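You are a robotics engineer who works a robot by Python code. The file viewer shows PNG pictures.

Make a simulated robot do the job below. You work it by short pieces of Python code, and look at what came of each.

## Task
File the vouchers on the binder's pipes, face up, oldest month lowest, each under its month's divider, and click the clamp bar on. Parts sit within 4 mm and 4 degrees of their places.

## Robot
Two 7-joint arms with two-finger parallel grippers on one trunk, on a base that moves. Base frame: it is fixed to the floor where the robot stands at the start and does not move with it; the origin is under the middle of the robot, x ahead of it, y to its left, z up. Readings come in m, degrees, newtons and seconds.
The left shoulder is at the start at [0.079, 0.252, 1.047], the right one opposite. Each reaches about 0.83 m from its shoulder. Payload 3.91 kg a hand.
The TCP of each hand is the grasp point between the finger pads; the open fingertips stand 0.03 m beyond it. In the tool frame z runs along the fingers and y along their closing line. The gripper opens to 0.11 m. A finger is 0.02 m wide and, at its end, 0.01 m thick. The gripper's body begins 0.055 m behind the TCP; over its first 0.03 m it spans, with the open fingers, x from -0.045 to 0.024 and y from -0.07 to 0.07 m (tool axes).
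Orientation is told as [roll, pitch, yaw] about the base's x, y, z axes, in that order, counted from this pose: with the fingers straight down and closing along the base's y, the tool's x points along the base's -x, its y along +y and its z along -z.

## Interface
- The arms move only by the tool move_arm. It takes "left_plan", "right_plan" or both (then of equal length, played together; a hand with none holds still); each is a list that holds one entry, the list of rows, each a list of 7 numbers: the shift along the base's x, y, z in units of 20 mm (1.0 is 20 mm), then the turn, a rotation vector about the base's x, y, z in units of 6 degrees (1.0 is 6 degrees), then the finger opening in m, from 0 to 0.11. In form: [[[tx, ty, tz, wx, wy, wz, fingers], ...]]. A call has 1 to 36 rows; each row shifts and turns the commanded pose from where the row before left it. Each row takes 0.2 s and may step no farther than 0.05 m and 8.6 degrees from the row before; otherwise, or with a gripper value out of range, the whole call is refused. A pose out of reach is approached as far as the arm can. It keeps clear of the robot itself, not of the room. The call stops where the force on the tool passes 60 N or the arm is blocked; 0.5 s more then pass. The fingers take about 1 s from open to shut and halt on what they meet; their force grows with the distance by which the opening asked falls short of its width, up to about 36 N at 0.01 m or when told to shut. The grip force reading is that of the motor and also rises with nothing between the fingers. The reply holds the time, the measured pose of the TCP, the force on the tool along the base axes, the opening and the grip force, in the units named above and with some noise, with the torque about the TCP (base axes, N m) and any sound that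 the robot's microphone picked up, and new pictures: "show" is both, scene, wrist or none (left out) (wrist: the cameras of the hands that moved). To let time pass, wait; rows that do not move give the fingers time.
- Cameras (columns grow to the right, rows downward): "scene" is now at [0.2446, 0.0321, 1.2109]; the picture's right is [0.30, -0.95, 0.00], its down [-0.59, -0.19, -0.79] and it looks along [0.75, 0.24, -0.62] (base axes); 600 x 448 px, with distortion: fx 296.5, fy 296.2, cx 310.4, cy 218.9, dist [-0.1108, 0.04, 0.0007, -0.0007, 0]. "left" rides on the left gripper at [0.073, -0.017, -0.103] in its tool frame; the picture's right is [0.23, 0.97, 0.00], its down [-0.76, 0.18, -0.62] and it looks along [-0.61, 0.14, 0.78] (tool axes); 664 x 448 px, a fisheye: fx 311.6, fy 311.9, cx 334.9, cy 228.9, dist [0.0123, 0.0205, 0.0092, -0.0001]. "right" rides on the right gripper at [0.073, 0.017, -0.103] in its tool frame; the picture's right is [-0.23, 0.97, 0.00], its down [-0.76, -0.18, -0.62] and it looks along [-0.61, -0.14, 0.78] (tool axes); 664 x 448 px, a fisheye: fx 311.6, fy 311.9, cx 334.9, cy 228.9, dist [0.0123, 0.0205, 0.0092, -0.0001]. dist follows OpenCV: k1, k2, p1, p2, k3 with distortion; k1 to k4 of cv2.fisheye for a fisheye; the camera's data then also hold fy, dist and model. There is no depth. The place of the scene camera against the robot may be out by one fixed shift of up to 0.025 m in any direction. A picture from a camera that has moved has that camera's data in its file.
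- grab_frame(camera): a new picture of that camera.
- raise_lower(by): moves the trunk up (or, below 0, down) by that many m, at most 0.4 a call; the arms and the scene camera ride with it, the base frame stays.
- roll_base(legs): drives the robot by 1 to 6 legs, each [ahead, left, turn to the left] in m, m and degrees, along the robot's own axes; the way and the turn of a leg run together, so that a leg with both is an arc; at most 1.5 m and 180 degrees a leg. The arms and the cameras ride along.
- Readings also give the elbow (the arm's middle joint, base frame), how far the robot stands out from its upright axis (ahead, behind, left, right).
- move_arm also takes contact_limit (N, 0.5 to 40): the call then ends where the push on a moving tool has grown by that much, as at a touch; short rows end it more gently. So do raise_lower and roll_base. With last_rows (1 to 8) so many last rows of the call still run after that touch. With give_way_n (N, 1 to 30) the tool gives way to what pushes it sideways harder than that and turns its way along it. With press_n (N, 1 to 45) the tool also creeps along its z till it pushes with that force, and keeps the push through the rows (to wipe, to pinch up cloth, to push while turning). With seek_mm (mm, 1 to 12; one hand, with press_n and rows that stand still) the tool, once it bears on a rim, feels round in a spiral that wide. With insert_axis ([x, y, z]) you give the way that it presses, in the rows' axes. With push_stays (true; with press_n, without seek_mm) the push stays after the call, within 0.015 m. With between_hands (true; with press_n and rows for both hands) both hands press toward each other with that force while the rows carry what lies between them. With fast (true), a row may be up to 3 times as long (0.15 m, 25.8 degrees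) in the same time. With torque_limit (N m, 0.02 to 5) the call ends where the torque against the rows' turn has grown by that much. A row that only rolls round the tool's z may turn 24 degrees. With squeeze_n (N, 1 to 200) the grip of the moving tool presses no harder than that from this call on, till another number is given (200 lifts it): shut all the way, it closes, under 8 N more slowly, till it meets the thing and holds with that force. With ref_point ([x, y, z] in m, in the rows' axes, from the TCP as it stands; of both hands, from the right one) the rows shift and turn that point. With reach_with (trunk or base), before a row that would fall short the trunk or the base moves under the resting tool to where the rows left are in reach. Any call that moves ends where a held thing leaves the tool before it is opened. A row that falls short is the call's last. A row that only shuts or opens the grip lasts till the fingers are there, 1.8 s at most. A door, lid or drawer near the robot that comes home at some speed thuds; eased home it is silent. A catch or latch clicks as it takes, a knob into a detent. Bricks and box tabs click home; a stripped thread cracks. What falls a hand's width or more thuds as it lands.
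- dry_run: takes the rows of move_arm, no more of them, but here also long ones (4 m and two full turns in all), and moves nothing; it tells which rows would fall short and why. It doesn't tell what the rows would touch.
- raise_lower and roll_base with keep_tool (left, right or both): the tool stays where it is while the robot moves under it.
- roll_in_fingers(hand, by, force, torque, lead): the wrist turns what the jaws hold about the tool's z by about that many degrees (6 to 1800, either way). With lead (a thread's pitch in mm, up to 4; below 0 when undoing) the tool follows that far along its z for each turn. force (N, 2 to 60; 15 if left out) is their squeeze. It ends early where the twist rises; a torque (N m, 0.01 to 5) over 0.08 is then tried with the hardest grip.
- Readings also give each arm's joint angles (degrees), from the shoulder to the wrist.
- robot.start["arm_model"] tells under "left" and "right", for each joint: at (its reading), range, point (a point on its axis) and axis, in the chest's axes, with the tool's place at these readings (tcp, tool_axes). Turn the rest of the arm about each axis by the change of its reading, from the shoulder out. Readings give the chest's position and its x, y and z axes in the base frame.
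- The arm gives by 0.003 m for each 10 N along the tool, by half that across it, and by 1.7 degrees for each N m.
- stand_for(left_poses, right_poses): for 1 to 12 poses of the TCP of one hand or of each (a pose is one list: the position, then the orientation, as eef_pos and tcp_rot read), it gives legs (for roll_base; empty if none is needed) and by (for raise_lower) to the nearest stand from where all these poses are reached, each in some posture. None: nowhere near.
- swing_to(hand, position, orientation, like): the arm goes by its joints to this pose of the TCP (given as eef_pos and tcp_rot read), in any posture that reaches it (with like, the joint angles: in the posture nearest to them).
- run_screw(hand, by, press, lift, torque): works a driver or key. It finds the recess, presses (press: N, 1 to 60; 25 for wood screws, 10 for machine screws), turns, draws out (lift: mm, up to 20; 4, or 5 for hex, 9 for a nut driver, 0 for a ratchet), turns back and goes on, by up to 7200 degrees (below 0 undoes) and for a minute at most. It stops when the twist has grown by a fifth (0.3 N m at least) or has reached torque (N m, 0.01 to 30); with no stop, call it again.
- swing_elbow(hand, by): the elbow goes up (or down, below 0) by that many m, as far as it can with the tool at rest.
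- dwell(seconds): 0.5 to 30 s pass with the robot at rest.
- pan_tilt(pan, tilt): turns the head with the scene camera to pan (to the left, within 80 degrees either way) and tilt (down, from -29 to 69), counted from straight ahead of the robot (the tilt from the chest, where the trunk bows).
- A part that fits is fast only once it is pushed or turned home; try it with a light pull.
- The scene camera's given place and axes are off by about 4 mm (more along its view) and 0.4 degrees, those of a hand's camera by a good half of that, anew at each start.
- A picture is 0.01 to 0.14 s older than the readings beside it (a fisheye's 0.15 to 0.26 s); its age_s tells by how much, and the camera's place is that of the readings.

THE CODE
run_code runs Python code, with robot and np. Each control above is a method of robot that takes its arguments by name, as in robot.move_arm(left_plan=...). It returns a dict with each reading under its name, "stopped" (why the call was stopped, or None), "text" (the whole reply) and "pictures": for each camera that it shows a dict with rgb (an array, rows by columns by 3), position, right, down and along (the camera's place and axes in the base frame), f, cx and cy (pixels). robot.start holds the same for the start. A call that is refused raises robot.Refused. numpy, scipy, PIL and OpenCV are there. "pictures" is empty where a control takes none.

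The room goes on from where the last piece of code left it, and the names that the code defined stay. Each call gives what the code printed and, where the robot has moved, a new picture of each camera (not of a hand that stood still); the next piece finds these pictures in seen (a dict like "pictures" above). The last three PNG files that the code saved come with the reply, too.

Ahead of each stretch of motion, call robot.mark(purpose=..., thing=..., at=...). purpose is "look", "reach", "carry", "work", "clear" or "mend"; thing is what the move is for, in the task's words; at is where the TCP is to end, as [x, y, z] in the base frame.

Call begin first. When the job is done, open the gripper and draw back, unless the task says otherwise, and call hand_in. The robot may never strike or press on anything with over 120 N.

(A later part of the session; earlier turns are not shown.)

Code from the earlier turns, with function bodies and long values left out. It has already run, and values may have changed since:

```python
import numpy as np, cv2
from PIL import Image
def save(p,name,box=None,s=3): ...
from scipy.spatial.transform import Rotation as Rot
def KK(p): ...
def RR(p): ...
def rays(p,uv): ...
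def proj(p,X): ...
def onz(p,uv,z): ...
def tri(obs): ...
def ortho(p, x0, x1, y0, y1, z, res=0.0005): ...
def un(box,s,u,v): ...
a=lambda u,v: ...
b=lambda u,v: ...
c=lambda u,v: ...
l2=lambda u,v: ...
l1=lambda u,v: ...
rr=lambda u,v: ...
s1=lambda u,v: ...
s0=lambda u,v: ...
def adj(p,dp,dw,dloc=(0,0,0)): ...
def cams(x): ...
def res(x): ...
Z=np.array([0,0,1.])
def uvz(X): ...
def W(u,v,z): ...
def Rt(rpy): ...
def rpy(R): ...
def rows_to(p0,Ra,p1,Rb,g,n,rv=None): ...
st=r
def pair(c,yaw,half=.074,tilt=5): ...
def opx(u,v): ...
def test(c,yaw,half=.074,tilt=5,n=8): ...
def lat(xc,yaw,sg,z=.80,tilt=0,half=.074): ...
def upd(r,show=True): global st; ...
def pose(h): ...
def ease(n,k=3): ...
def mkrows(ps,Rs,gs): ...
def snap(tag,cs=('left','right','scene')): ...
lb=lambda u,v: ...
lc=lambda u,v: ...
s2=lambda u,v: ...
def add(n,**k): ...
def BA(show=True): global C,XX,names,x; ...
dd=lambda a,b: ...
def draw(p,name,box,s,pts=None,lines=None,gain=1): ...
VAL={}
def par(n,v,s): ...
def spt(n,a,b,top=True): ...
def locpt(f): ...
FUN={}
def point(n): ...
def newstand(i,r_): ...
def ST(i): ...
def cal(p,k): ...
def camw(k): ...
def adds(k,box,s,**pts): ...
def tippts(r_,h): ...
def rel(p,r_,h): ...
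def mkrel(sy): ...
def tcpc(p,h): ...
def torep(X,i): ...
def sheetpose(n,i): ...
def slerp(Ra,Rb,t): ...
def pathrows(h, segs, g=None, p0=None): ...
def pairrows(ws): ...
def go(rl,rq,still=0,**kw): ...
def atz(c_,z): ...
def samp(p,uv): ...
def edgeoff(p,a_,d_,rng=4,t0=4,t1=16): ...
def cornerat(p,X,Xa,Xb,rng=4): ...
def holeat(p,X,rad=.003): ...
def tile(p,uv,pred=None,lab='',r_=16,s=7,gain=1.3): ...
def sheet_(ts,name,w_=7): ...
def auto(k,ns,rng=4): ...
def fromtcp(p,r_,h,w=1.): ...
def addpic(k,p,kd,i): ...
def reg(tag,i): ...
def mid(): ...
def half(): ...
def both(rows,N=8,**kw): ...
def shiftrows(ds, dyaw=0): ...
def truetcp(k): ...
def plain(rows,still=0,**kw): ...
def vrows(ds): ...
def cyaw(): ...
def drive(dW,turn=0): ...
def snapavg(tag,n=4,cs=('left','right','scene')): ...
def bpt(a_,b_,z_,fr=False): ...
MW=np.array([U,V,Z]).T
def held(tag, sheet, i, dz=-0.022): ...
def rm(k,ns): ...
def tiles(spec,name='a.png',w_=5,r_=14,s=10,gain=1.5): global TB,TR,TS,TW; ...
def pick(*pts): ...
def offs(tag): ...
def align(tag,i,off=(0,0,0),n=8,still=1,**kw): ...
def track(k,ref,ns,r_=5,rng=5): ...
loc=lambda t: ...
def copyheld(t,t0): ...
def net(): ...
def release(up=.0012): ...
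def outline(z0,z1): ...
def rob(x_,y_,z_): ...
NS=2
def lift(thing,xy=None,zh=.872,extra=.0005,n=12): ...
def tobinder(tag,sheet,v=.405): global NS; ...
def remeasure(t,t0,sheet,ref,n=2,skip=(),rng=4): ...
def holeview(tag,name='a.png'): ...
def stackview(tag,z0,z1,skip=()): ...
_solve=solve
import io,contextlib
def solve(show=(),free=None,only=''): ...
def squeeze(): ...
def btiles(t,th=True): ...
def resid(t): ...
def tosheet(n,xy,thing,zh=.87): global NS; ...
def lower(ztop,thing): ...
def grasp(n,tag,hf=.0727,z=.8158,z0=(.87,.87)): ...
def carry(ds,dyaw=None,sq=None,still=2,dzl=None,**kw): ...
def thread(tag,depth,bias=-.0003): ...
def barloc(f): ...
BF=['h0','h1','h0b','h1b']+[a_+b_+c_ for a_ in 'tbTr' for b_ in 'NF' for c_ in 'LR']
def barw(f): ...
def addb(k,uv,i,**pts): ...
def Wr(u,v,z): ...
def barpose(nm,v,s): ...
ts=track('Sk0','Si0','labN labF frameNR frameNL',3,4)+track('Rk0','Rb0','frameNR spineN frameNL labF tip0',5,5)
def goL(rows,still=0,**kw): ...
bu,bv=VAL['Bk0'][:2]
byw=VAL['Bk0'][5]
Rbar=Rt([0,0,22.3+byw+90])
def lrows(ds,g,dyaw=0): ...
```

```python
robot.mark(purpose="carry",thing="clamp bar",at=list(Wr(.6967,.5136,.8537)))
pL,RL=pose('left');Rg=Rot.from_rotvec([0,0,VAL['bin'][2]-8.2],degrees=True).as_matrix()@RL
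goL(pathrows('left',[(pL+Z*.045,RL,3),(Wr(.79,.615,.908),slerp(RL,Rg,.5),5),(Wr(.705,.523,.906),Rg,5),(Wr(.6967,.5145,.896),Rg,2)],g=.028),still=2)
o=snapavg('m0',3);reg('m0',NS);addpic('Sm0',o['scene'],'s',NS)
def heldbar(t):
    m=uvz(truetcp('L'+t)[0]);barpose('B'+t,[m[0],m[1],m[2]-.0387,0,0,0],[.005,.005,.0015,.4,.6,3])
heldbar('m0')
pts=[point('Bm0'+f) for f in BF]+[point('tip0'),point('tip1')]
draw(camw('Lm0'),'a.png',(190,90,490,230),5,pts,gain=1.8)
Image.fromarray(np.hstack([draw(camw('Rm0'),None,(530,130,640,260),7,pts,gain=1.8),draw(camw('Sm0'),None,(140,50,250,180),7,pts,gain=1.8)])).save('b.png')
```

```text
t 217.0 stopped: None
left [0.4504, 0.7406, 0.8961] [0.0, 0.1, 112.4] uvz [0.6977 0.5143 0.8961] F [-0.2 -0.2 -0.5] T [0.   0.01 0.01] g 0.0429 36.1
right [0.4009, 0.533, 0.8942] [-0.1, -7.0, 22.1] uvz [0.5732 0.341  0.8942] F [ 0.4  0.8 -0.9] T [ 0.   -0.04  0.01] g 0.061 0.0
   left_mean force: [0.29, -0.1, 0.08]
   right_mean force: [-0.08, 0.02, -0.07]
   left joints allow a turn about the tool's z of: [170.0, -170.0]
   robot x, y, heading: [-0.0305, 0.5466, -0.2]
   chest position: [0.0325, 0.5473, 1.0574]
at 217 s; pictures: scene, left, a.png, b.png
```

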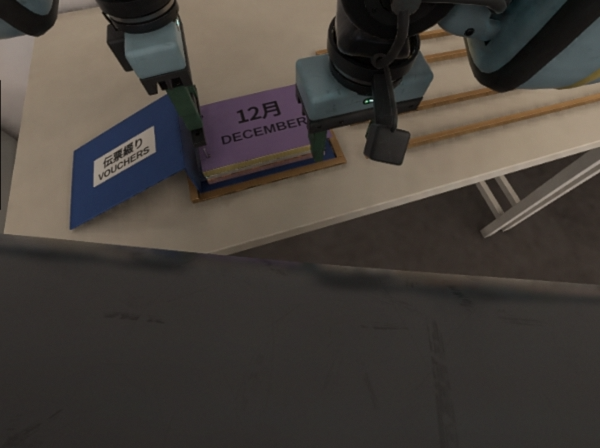

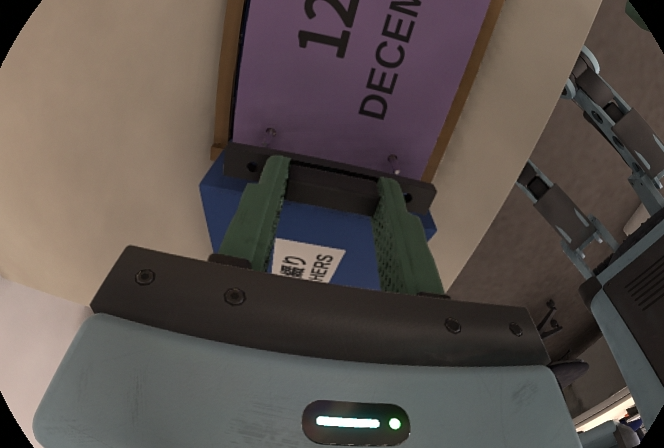

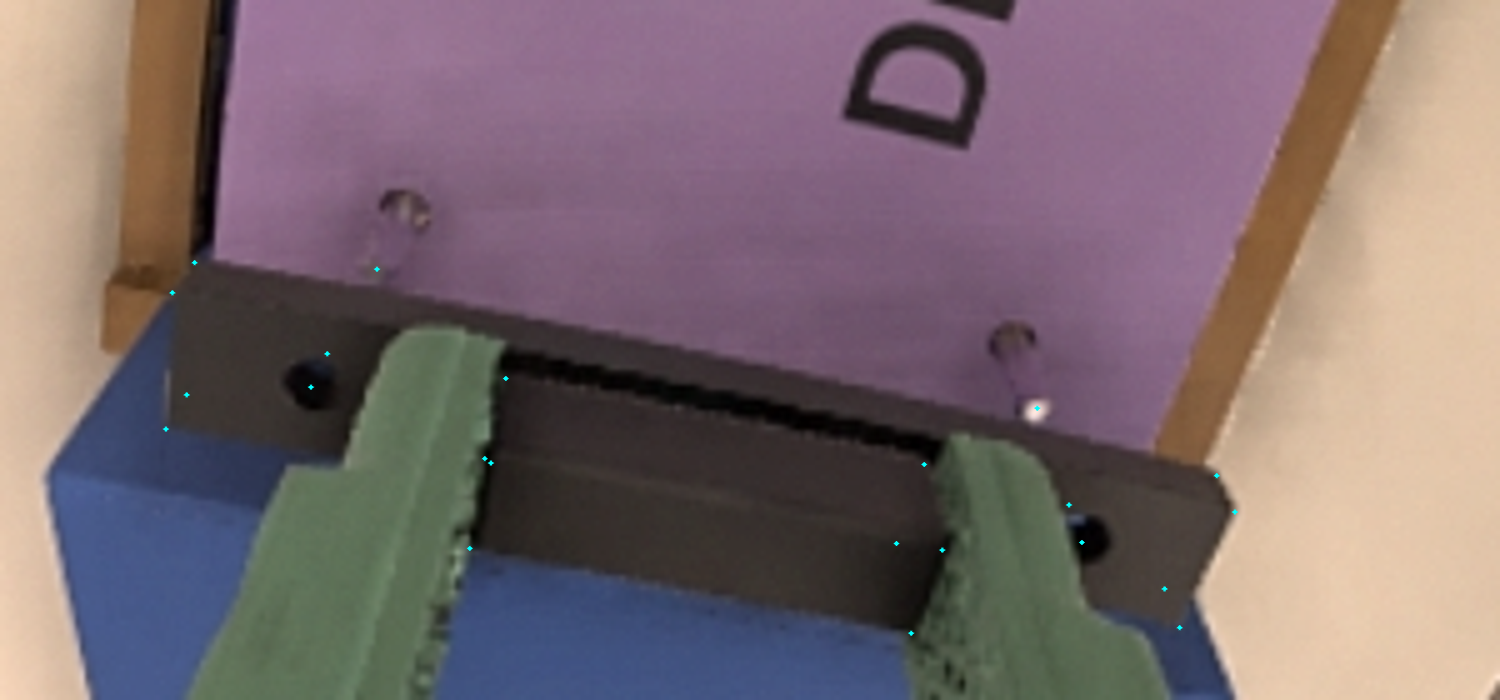

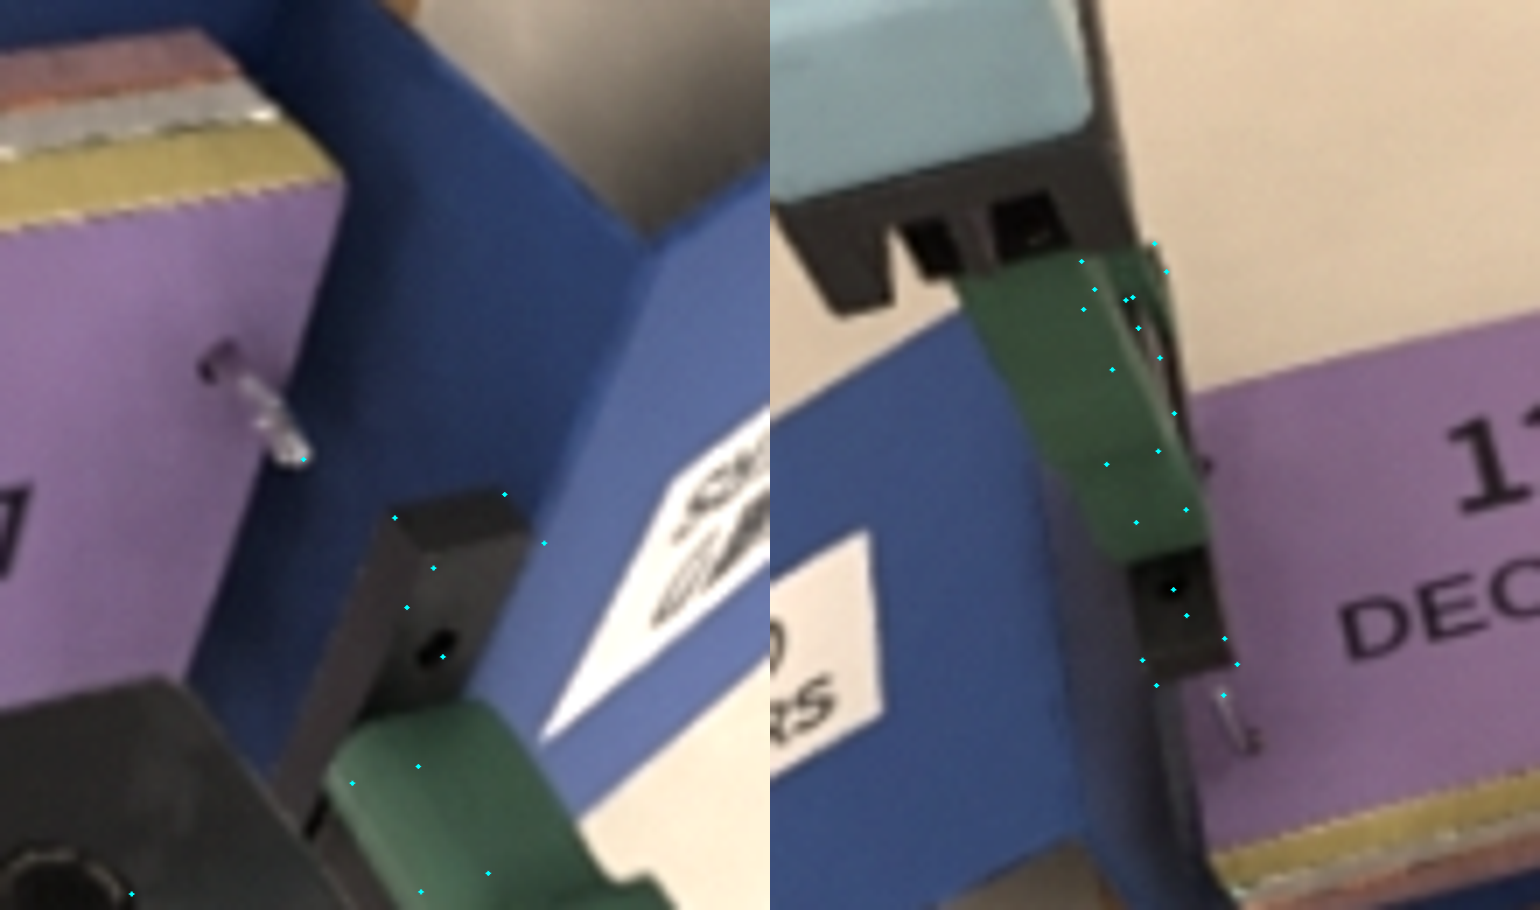

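```python
BP=dict(h1=(313,234),h0=(1086,389),bFR=(197,109),tFR=(176,139),tFL=(167,277),bNR=(1215,320),tNR=(1235,355),tNL=(1180,476))
def barpix(t): adds('L'+t,(190,120),5,**{'B'+t+f:uv for f,uv in BP.items()})
barpix('m0')
barpose('Bk2',VAL['Bk0'],[.003,.003,.0004,.15,.15,2]);barpix('k2')
par('dv',[0,0,0,.815],[.001,.001,.001,.001])
FUN['dh0']=lambda:bpt(-VAL['dims'][2]/2+VAL['dv'][0],VAL['dv'][1],VAL['dv'][3]);FUN['dh1']=lambda:bpt(VAL['dims'][2]/2+VAL['dv'][0],VAL['dv'][2],VAL['dv'][3])
adds('Lm0',(190,90),5,tip0=(1034,410),tip1=(376,270),dh1=(405,210),dh0=(1013,342),frameFL=(102,347))
adds('Rm0',(530,130),7,tip0=(296,452),spineN=(650,240),labF=(538,747),Bm0h0=(438,649),Bm0bNL=(493,483),Bm0tNL=(533,530),Bm0bNR=(382,508),Bm0tNR=(421,553),dh0=(221,362))
adds('Sm0',(140,50),7,tip0=(451,695),Bm0h0=(401,587),Bm0bNR=(464,664),labN=(117,715),labF=(97,529),dh0=(479,744))
solve(show=['Bm0','bard','dv','Bk2'],free=['Bm0','bard','bar','Bk0','Bk2','dv']+loc('m0')+loc('k2')+loc('k0'));resid('m0')
def boffs(t):
    e0=uvz(point('tip0')-point('B'+t+'h0b'));e1=uvz(point('tip1')-point('B'+t+'h1b'))
    dy=np.degrees((e1[1]-e0[1])/.08);print('to tips mm',e0*1000,e1*1000,'dyaw',dy);return (e0+e1)/2,dy
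boffs('m0')
```

```text
cost 372.78686548254046 1402
Bm0 [ 0.6971  0.5125  0.8569  0.1515 -0.5156 -0.1057] +- [0.0002 0.0003 0.0004 0.3622 0.3849 0.2201]
bard [0.0543 0.0077 0.0076 0.021  0.0048 0.0232] +- [0.0001 0.0001 0.0001 0.0002 0.0002 0.0002]
Bk2 [ 0.8795  0.7087  0.78    0.0371 -0.0531  8.2908] +- [0.001  0.001  0.0004 0.1501 0.1468 0.1307]
dv [ 0.     -0.0006 -0.0008  0.8162] +- [0.0002 0.0003 0.0003 0.0004]
L 0.42 {'frameNR': [0.2, 1.2]}
Lb0 0.31 {'frameFR': [-0.2, 1.0]}
Sb0 0.3 {'Hb0NL': [0.9, -0.1]}
Sf0 0.39 {'frameNL': [-0.5, -1.1]}
Rk0 0.4 {'labF': [-1.0, 0.4]}
Lm0 0.59 {'frameFL': [2.2, 1.9]}
{'tip1': [-0.1, -0.2], 'frameFL': [2.2, 1.9], 'tip0': [0.4, -0.0], 'Bm0h1': [-0.1, 0.0], 'Bm0h0': [-0.5, -0.5], 'Bm0bFR': [-0.0, -0.1], 'Bm0tFR': [-0.2, 0.0], 'Bm0tFL': [0.1, 0.1], 'Bm0bNR': [0.2, -0.3], 'Bm0tNR': [0.3, 0.5], 'Bm0tNL': [0.3, 0.3], 'dh1': [-0.5, 0.0], 'dh0': [-0.2, -0.4], 'labF': [-0.3, 0.3], 'spineN': [-0.7, 0.2], 'Bm0bNL': [0.2, 0.0]}
to tips mm [ -0.364    0.9869 -23.1405] [ -0.3607   1.0592 -23.857 ] dyaw 0.05174649071945708
at 217 s; pictures: none, as the robot has not moved
```

```python
rm('Lm0','frameFL');solve(show=['Bm0','dv'],free=['Bm0','bard','bar','Bk0','Bk2','dv']+loc('m0')+loc('k2')+loc('k0'))
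for nm,uv in (('txA',un((190,90),5,842,120)),('txB',un((190,90),5,968,152)),('txC',(300,50)),('txD',(345,57))):
    X=onz(camw('Lm0'),[uv],VAL['dv'][3])[0];FUN[nm]=lambda X=X:X;add(nm,Lm0=uv)
e_,dy=boffs('m0');d_=MW@(e_+[0,0,.0045])
goL(lrows(np.diff(ease(5,3))[:,None]*d_,.028,dy),still=3)
def barmeas(t,t0):
    o=snapavg(t,3);reg(t,NS);addpic('S'+t,o['scene'],'s',NS);heldbar(t);barpix(t)
    ts=track('L'+t,'L'+t0,'txA txB txC txD',6,5)+track('R'+t,'R'+t0,'spineN dh0',5,4)+track('R'+t,'Rk0','frameNR frameNL',5,4)+track('S'+t,'S'+t0,'labN labF',3,3)
    solve(free=loc(t)+['B'+t]);sheet_(ts,'c.png',5)
    pts=[point('B'+t+f) for f in BF]+[point('tip0'),point('tip1')]
    draw(camw('L'+t),'a.png',(190,90,490,230),5,pts,gain=1.8)
    Image.fromarray(np.hstack([draw(camw('R'+t),None,(530,130,640,260),7,pts,gain=1.8),draw(camw('S'+t),None,(140,50,250,180),7,pts,gain=1.8)])).save('b.png')
    print(VAL['B'+t]);return boffs(t)
barmeas('m1','m0')
```

```text
cost 354.6388308991294 1400
Bm0 [ 0.6972  0.5124  0.8571  0.1431 -0.6898 -0.242 ] +- [0.0002 0.0003 0.0004 0.3613 0.396  0.2238]
dv [ 0.0002 -0.0006 -0.0009  0.8162] +- [0.0002 0.0003 0.0003 0.0004]
L 0.42 {'frameNR': [0.2, 1.2]}
Lb0 0.31 {'frameFR': [-0.2, 1.0]}
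Sb0 0.3 {'Hb0NL': [0.9, -0.1]}
Sf0 0.39 {'frameNL': [-0.5, -1.1]}
Rk0 0.4 {'labF': [-1.0, 0.4]}
to tips mm [ -0.4697   1.0676 -23.1824] [ -0.4633   1.3295 -24.1408] dyaw 0.18758089261818045
t 218.7 stopped: None
left [0.4487, 0.7437, 0.8753] [0.0, 0.1, 112.5] uvz [0.6973 0.5178 0.8753] F [-0.3  0.3 -0.1] T [ 0.02 -0.01  0.02] g 0.0429 35.8
right [0.4009, 0.533, 0.8942] [-0.1, -7.0, 22.1] uvz [0.5732 0.341  0.8942] F [-0.   0.2  0.2] T [ 0.    0.   -0.02] g 0.061 0.2
   left_mean force: [0.2, -0.17, -0.24]
   right_mean force: [0.44, -0.2, -0.04]
   left joints allow a turn about the tool's z of: [170.0, -170.0]
   robot x, y, heading: [-0.0305, 0.5466, -0.2]
   chest position: [0.0325, 0.5473, 1.0574]
cost 359.7046076731614 1444
L 0.42 {'frameNR': [0.2, 1.2]}
Lb0 0.31 {'frameFR': [-0.2, 1.0]}
Sb0 0.3 {'Hb0NL': [0.9, -0.1]}
Sf0 0.39 {'frameNL': [-0.5, -1.1]}
Rk0 0.4 {'labF': [-1.0, 0.4]}
[ 0.6961  0.5145  0.8376  0.2411 -0.367  -0.0596]
to tips mm [ 0.6651 -0.9052 -3.9326] [ 0.6667 -0.8969 -4.4426] dyaw 0.005946750529592223
at 219 s; pictures: scene, left, c.png, a.png, b.png
```

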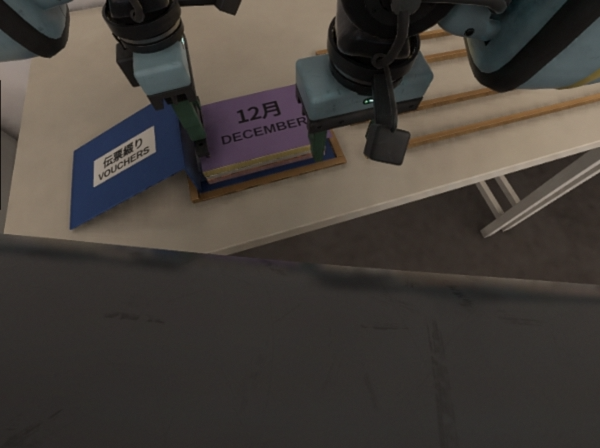

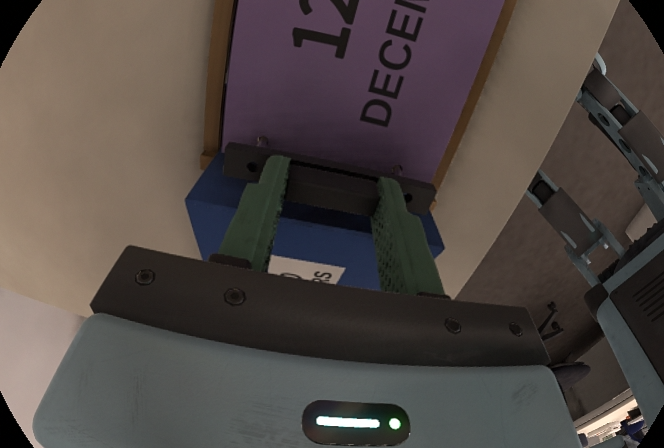

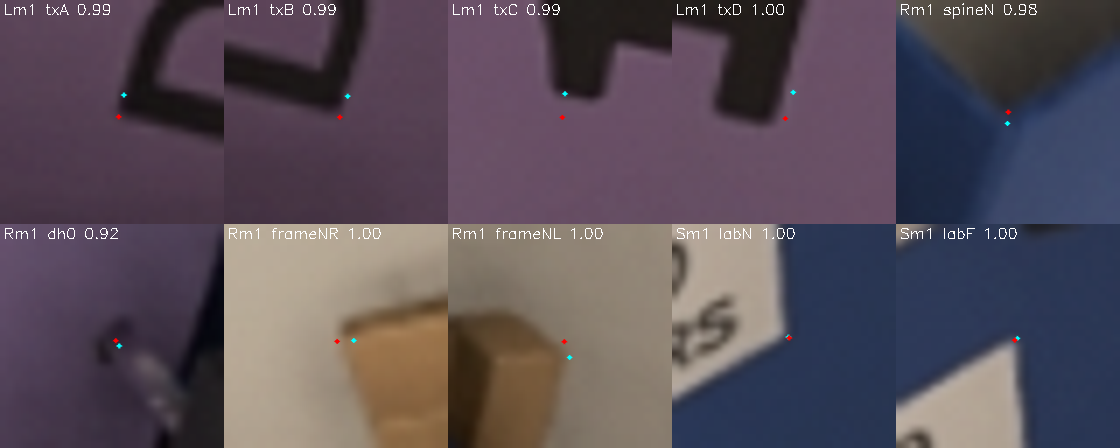

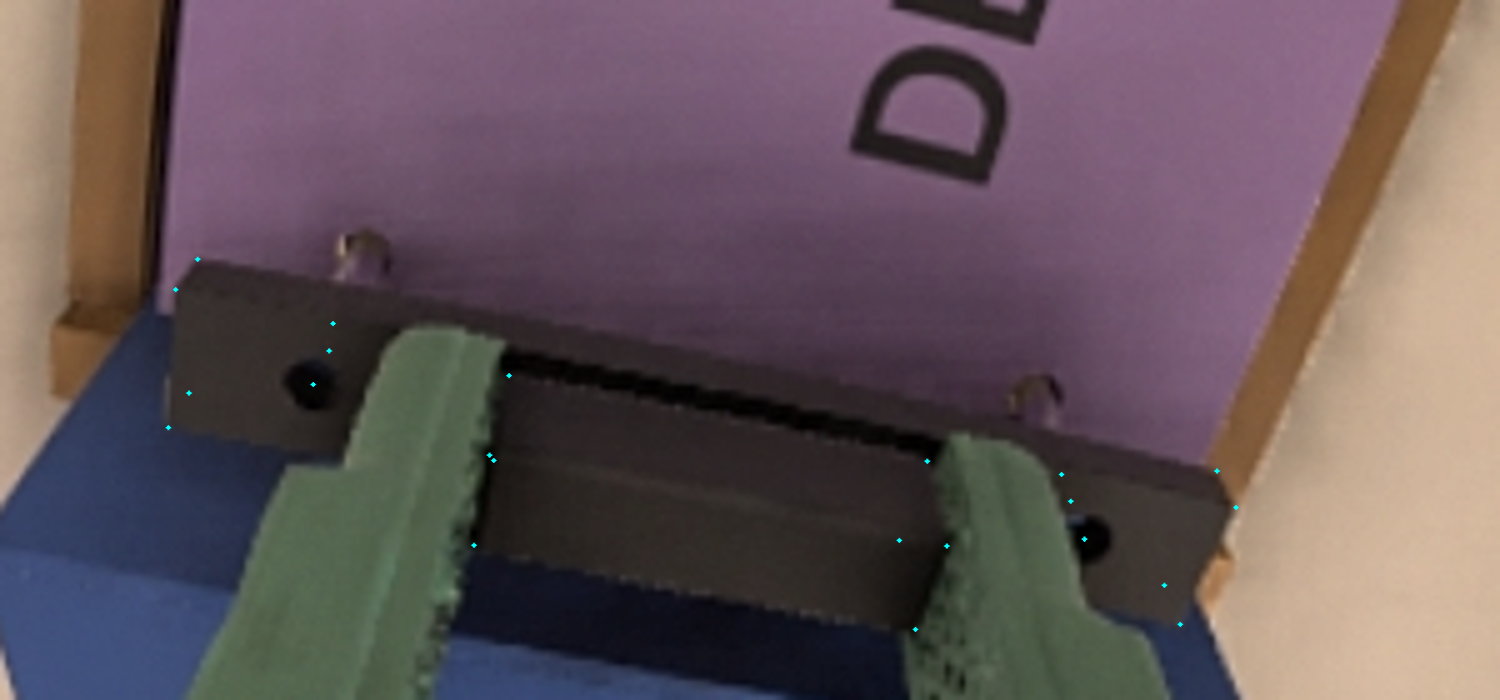

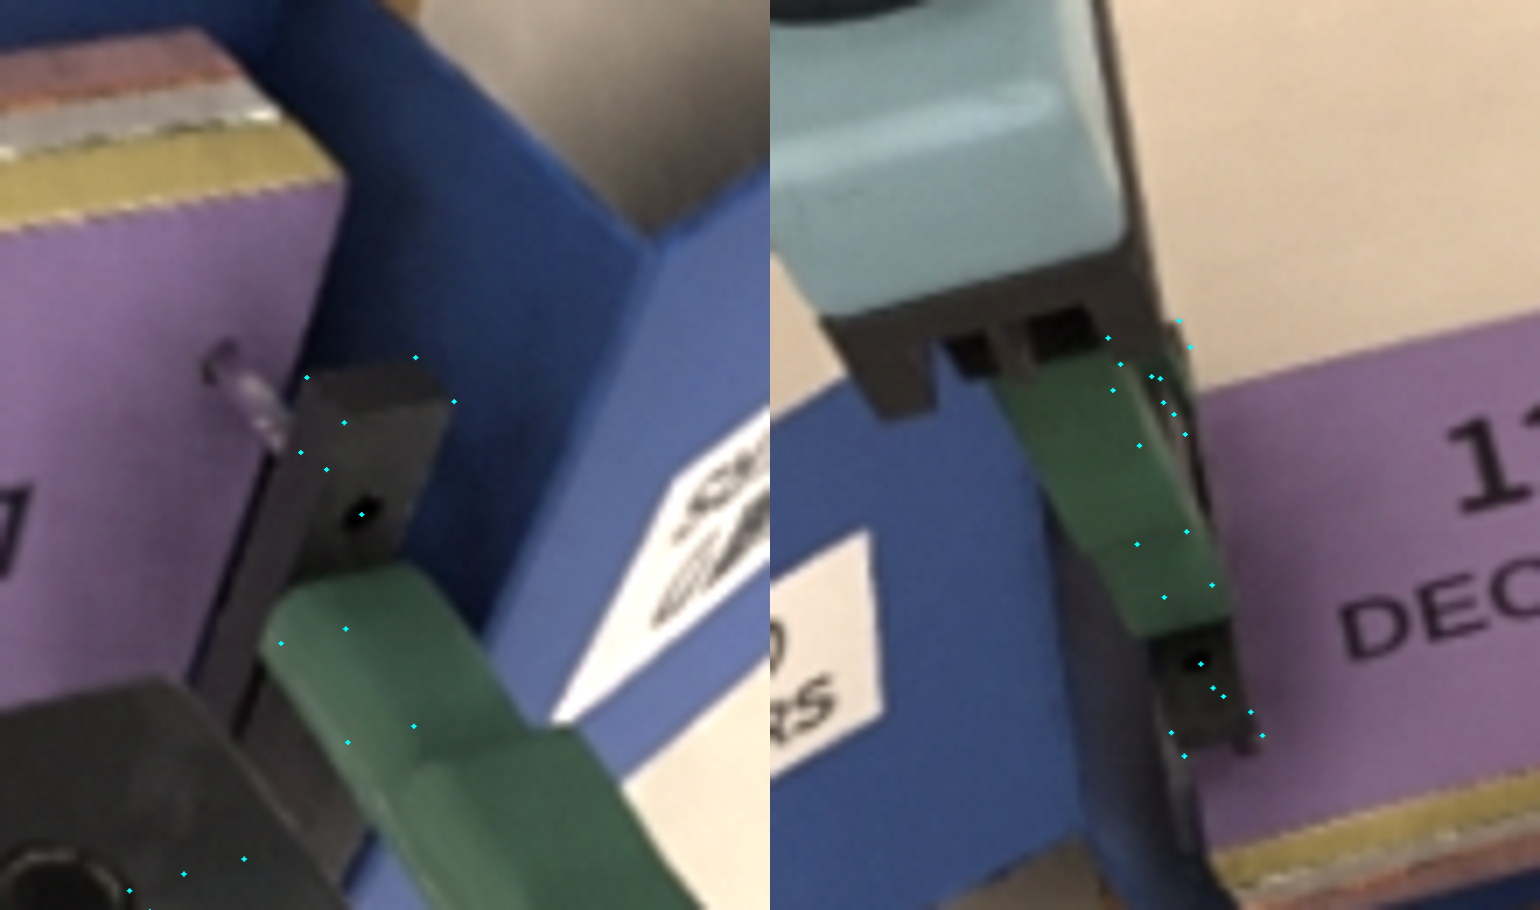

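```python
adds('Rm1',(530,130),7,Bm1h0=(363,512),Bm1bNL=(416,358),Bm1tNL=(452,399),Bm1bNR=(308,376));adds('Lm1',(190,90),5,dh1=(363,255),dh0=(1035,398))
solve(show=['Bm1'],free=loc('m1')+['Bm1']);e_,dy=boffs('m1');d_=MW@(e_+[0,0,.002])
robot.mark(purpose="work",thing="clamp bar",at=list(Wr(.6967,.5136,.8537)))
goL(lrows([d_*.6,d_*.4],.028,dy)+lrows([-Z*v for v in (.001,.001,.001,.0015,.002,.002,.002,.002,.002,.002,.0015)],.028),still=2,contact_limit=8)
o=snap('m2')
Image.fromarray(np.vstack([draw(o['left'],None,(190,120,490,230),5,gain=1.8),draw(o['right'],None,(364,125,664,245),5,gain=1.8)])).save('a.png')
```

```text
cost 362.4131648029687 1456
Bm1 [ 0.696   0.5145  0.8374  0.2556 -0.3406 -0.0759] +- [0.0001 0.0002 0.0004 0.3828 0.3599 0.2084]
L 0.42 {'frameNR': [0.2, 1.2]}
Lb0 0.31 {'frameFR': [-0.2, 1.0]}
Sb0 0.3 {'Hb0NL': [0.9, -0.1]}
Sf0 0.39 {'frameNL': [-0.5, -1.1]}
Rk0 0.4 {'labF': [-1.0, 0.4]}
to tips mm [ 0.7022 -0.9199 -3.7447] [ 0.7036 -0.889  -4.2179] dyaw 0.022142798790177665
t 221.9 stopped: None
left [0.4489, 0.7418, 0.857] [0.2, 0.0, 112.5] uvz [0.6968 0.516  0.857 ] F [-0.1  2.4  4.1] T [0.06 0.07 0.04] g 0.0429 35.8
right [0.4007, 0.5332, 0.8943] [-0.1, -7.1, 22.1] uvz [0.5731 0.3413 0.8943] F [ 0.1 -0.3 -0.3] T [-0.01  0.01  0.02] g 0.061 0.0
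   left_mean force: [-0.46, 2.86, 4.14]
   right_mean force: [0.19, -0.28, -0.09]
   left joints allow a turn about the tool's z of: [170.0, -170.0]
   robot x, y, heading: [-0.0305, 0.5466, -0.2]
   chest position: [0.0322, 0.5476, 1.0579]
   heard: snap
at 222 s; pictures: scene, left, a.png
```

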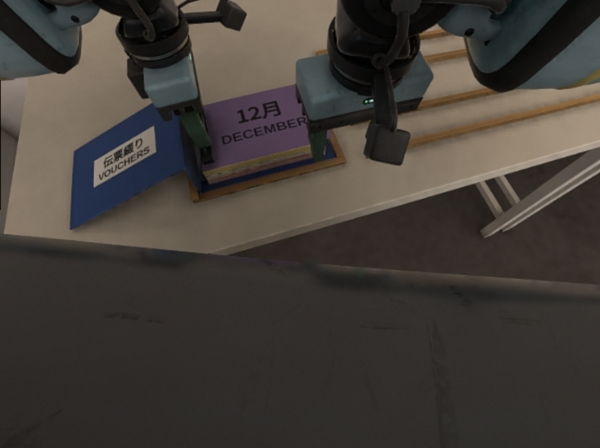

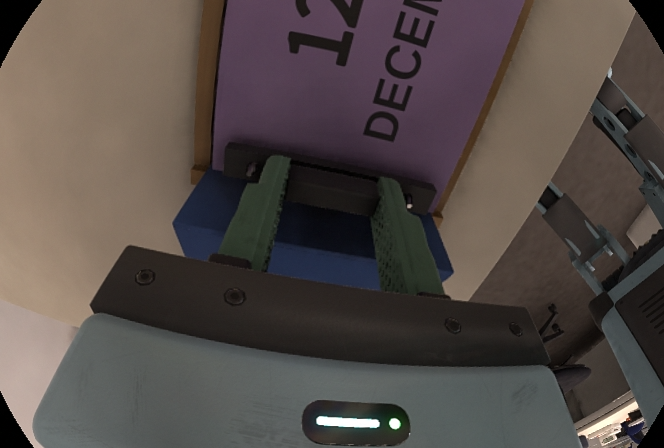

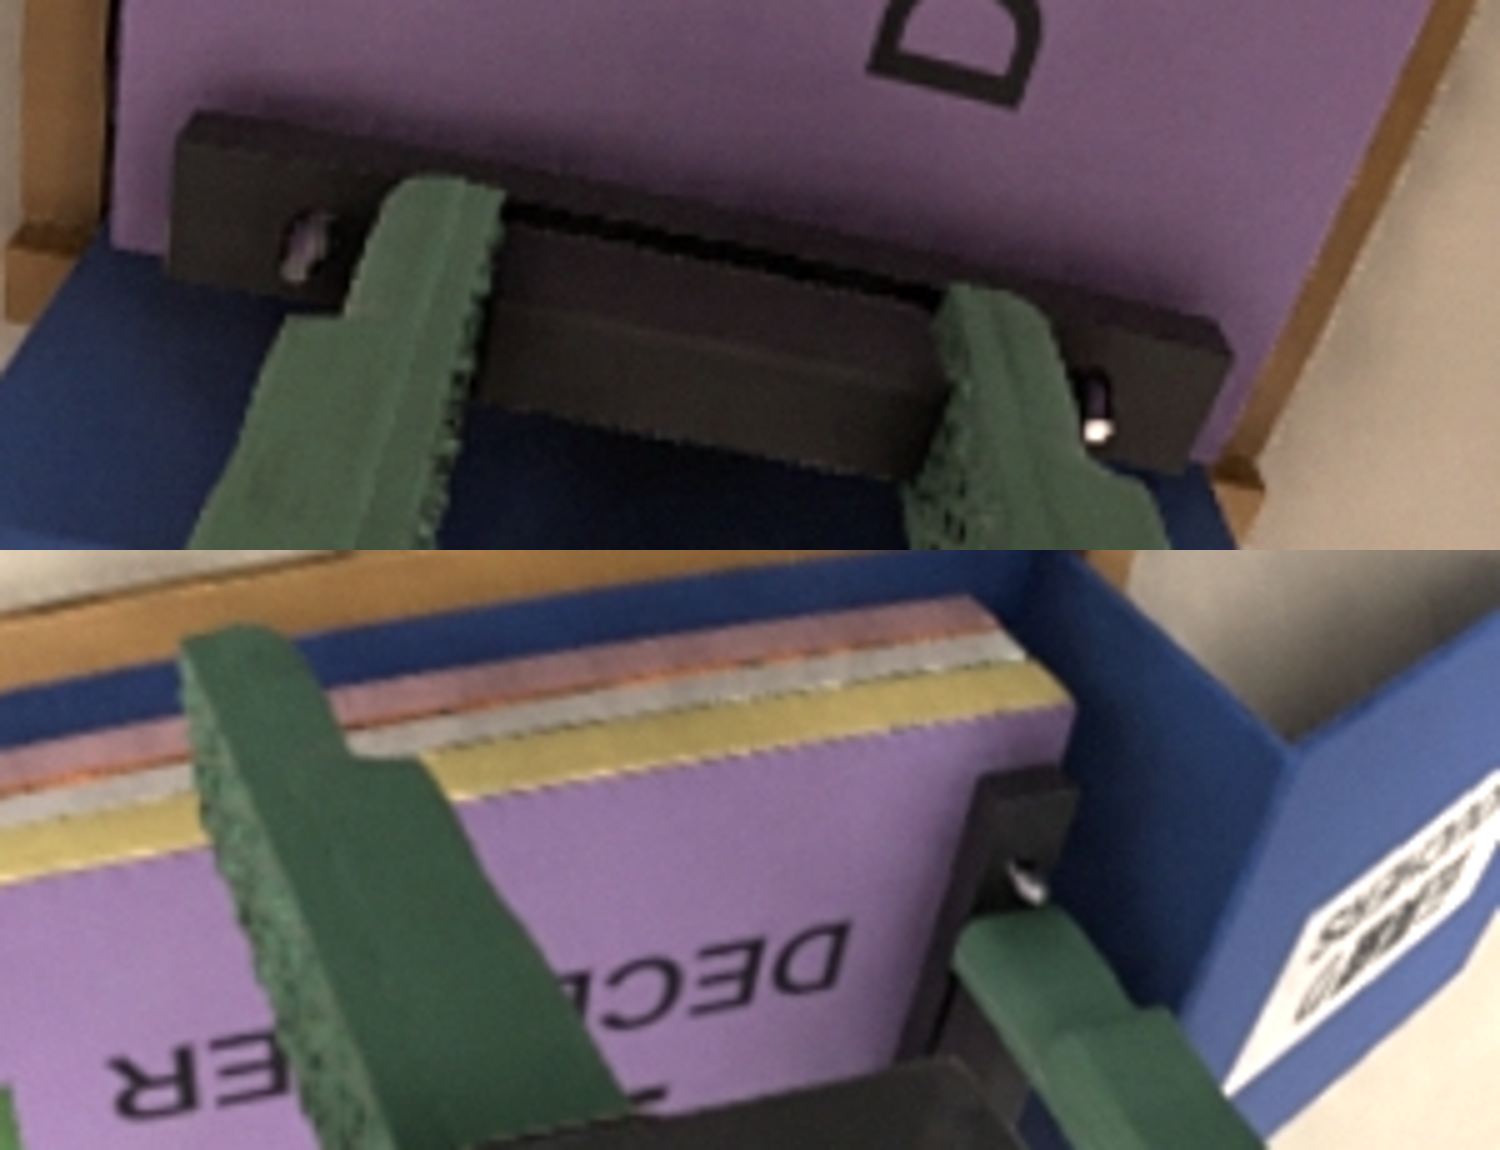

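```python
def solve(show=(),free=None,only=''):
    b_=io.StringIO()
    with contextlib.redirect_stdout(b_): _solve(show=list(show),free=free)
    old=('A ','R2 ','Lp4 ','Lb1 ','Sb1 ','Sb2 ','S1 ','L ','Lb0 ','Sb0 ','Sf0 ','Rk0 ')
    print('\n'.join(l for l in b_.getvalue().splitlines() if not l.startswith(old)))
def barheight(t,t0):
    o=snapavg(t,2,('left','right'));reg(t,NS);heldbar(t);barpix(t)
    ts=track('L'+t,'L'+t0,'txA txB txC txD',6,5)+track('R'+t,'Rm0','spineN',5,4)+track('R'+t,'Rk0','frameNR frameNL',5,4)
    solve(free=loc(t)+['B'+t]);print(VAL['B'+t],'divider top',VAL['dv'][3]);boffs(t)
    pts=[point('B'+t+f) for f in BF]+[point('tip0'),point('tip1')]
    Image.fromarray(np.vstack([draw(camw('L'+t),None,(190,120,490,230),5,pts,gain=1.8),draw(camw('R'+t),None,(500,130,650,205),10,pts,gain=1.8)])).save('a.png')
barheight('m2','m1');print(st['text'])
```

```text
cost 370.969764708974 1486
[ 0.6967  0.5134  0.8188  0.2389 -0.2665 -0.1255] divider top 0.8161967821107602
to tips mm [-0.0087  0.0758 14.784 ] [-0.0077  0.1753 14.414 ] dyaw 0.07128070617540076
t: 221.9
left_eef_pos: [0.4489, 0.7418, 0.857]
left_tcp_rot: [0.2, 0.0, 112.5]
left_contact_force: [-1.0, 2.2, 4.1]
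left_mean force: [-0.46, 2.86, 4.14]
left_ft_torque: [0.03, 0.09, 0.04]
left_grip_width: 0.0429
left_grip_force: 35.8
left_joint angles: [115.1, 44.8, -80.1, 112.8, -93.4, 95.9, -0.2]
left_elbow: [0.305, 1.0138, 1.0173]
right_eef_pos: [0.4007, 0.5332, 0.8943]
right_tcp_rot: [-0.1, -7.1, 22.1]
right_contact_force: [0.2, -0.2, -0.3]
right_mean force: [0.19, -0.28, -0.09]
right_ft_torque: [-0.01, 0.01, 0.02]
right_grip_width: 0.061
right_grip_force: 0.0
right_joint angles: [122.4, 18.3, -82.8, 112.7, -94.7, 94.5, -108.3]
right_elbow: [0.3738, 0.2184, 1.0472]
left joints allow a turn about the tool's z of: [170.0, -170.0]
trunk travel left (down, up): [-0.309, 0.206]
robot x, y, heading: [-0.0305, 0.5466, -0.2]
stands out: [0.548, 0.314, 0.534, 0.386]
chest position: [0.0322, 0.5476, 1.0579]
chest axes: [[0.8376, -0.0007, -0.5462], [0.0007, 1.0, -0.0002], [0.5462, -0.0002, 0.8376]]
head pan, tilt: [5.1, 65.9]
heard: snap
at 222 s; pictures: a.png
```

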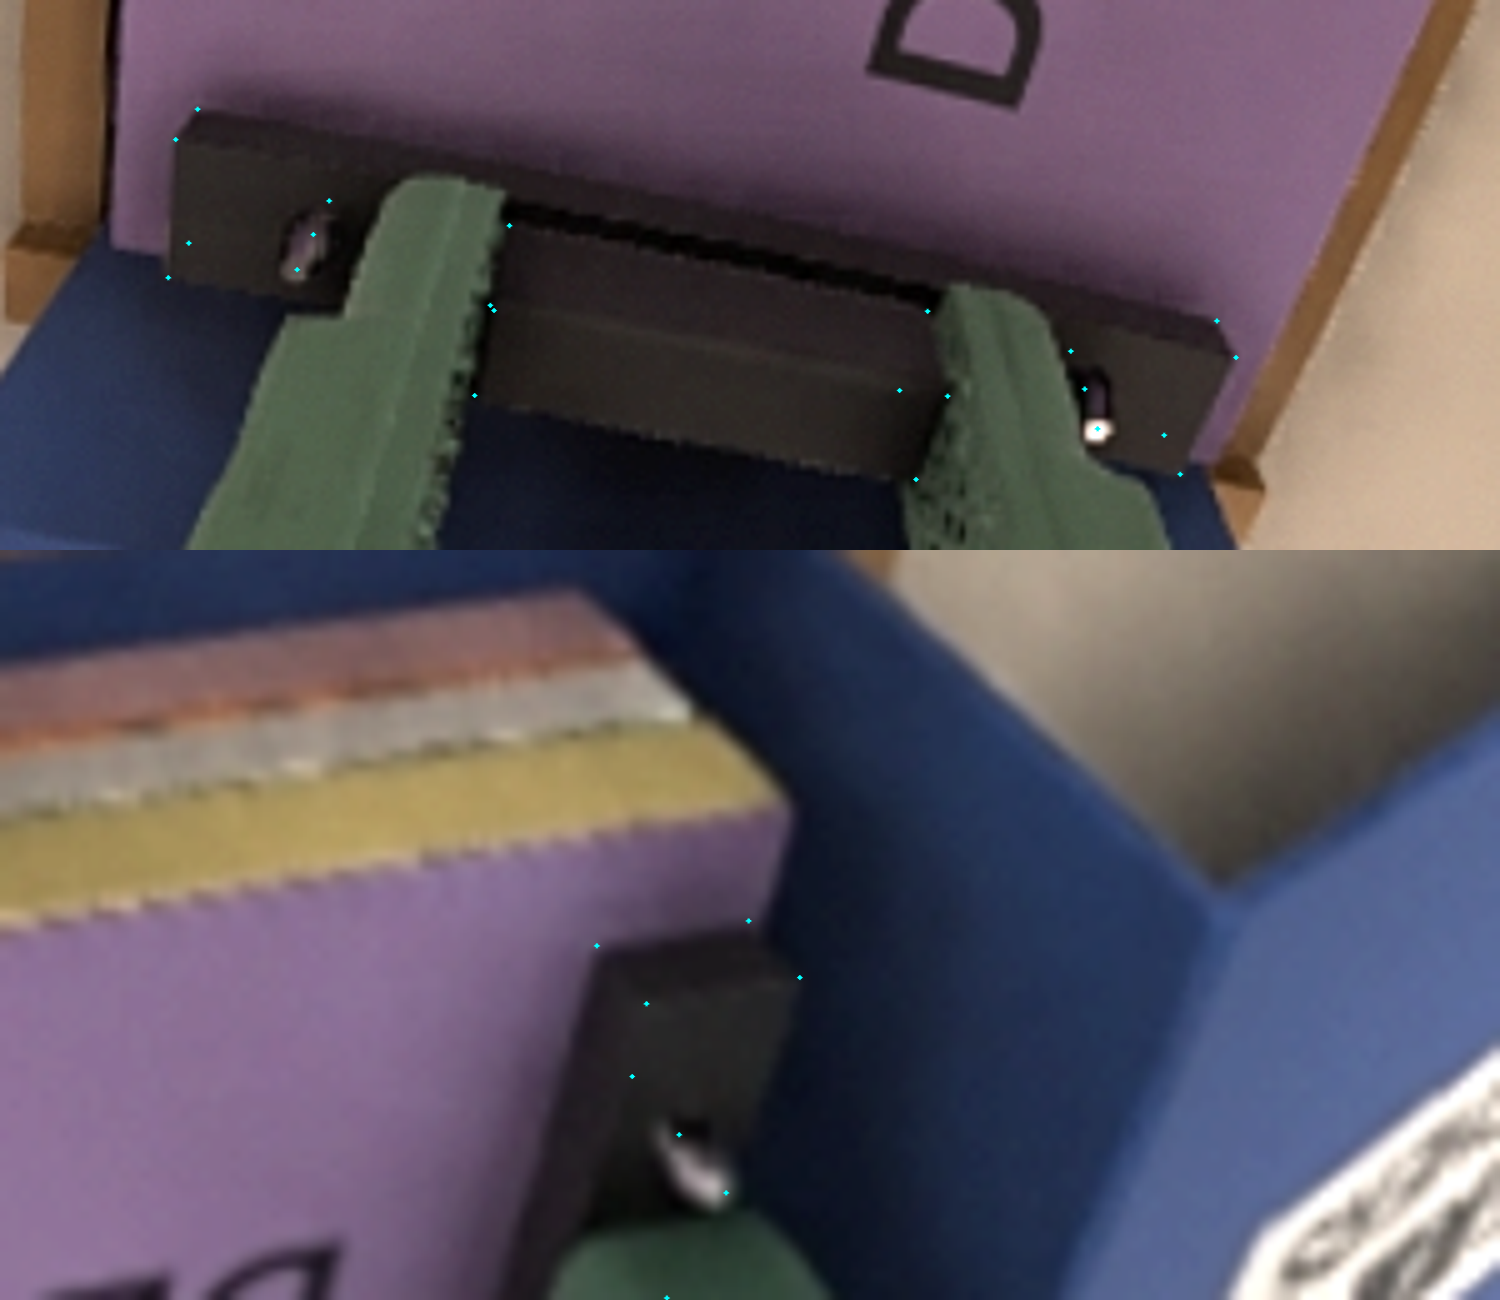

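```python
goL(lrows([W(0,.0004,-.001)]+[-Z*.001]*6,.028),still=2,contact_limit=20)
barheight('m3','m2')
```

```text
t 223.9 stopped: None
left [0.4489, 0.7418, 0.857] [0.2, 0.1, 112.5] uvz [0.6968 0.516  0.857 ] F [-0.2  2.  17.3] T [ 0.06  0.1  -0.01] g 0.0429 35.9
right [0.4023, 0.5337, 0.8958] [-0.1, -7.1, 22.1] uvz [0.5747 0.3411 0.8958] F [-0.5  0.7  0.1] T [-0.02  0.03  0.01] g 0.061 0.0
   left_mean force: [-0.92, 2.05, 17.05]
   right_mean force: [-0.18, -0.1, -0.17]
   left joints allow a turn about the tool's z of: [170.0, -170.0]
   robot x, y, heading: [-0.0305, 0.5466, -0.2]
   chest position: [0.0309, 0.5473, 1.0579]
cost 377.1059973048653 1516
[ 0.6967  0.5134  0.8188  0.228  -0.2698 -0.1263] divider top 0.8161967821107602
to tips mm [-0.0161  0.0724 14.7669] [-0.015   0.173  14.3923] dyaw 0.07204738639215462
at 224 s; pictures: scene, a.png
```

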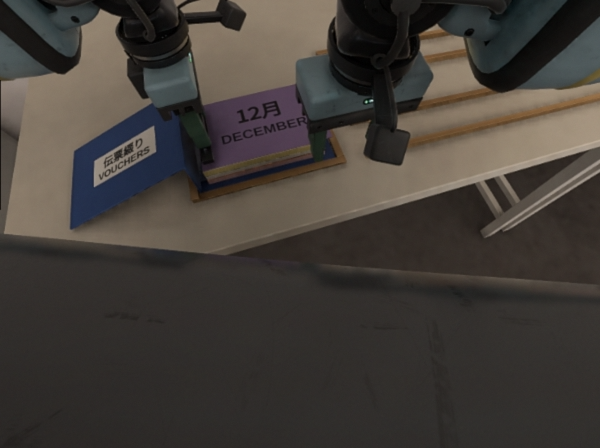

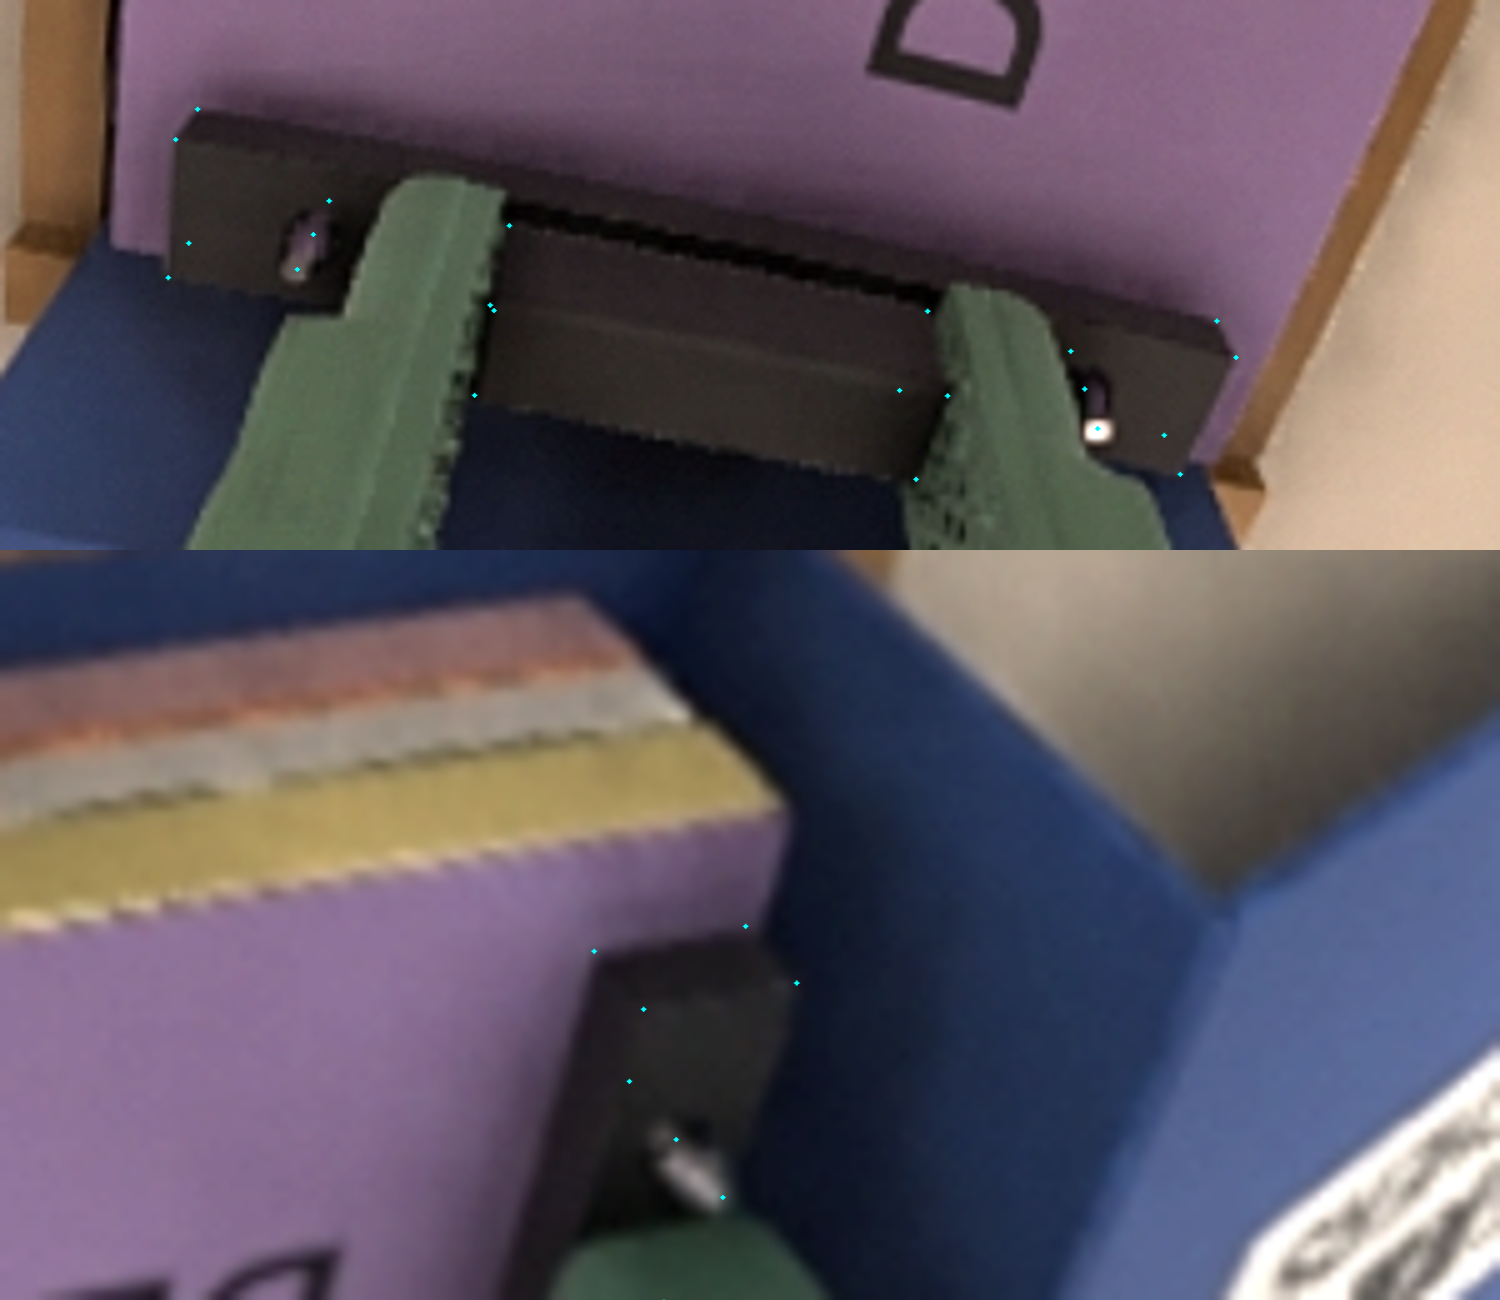

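```python
goL(lrows([Z*v for v in (.002,.003,.003,.0015,.001,.0005)],.028),still=3)
barheight('m4','m3')
```

```text
t 225.8 stopped: None
left [0.4484, 0.7424, 0.8606] [0.0, 0.1, 112.4] uvz [0.6966 0.5167 0.8606] F [1.4 0.4 0. ] T [ 0.01 -0.01 -0.01] g 0.0429 36.2
right [0.4023, 0.5343, 0.8949] [-0.1, -7.0, 22.1] uvz [0.575  0.3417 0.8949] F [-0.8  0.2 -0.8] T [0.01 0.02 0.01] g 0.061 0.1
   left_mean force: [-0.1, 0.16, -0.68]
   right_mean force: [-0.38, 0.02, -0.02]
   left joints allow a turn about the tool's z of: [170.0, -170.0]
   robot x, y, heading: [-0.0305, 0.5466, -0.2]
   chest position: [0.0322, 0.5466, 1.0593]
   heard: pop
cost 387.3350586083069 1546
[ 0.6969  0.5135  0.822   0.2423 -0.3937 -0.1262] divider top 0.8161967821107602
to tips mm [-0.2071 -0.0305 11.6777] [-0.2051  0.0704 11.1308] dyaw 0.07225766966535328
at 226 s; pictures: scene, left, a.png
```

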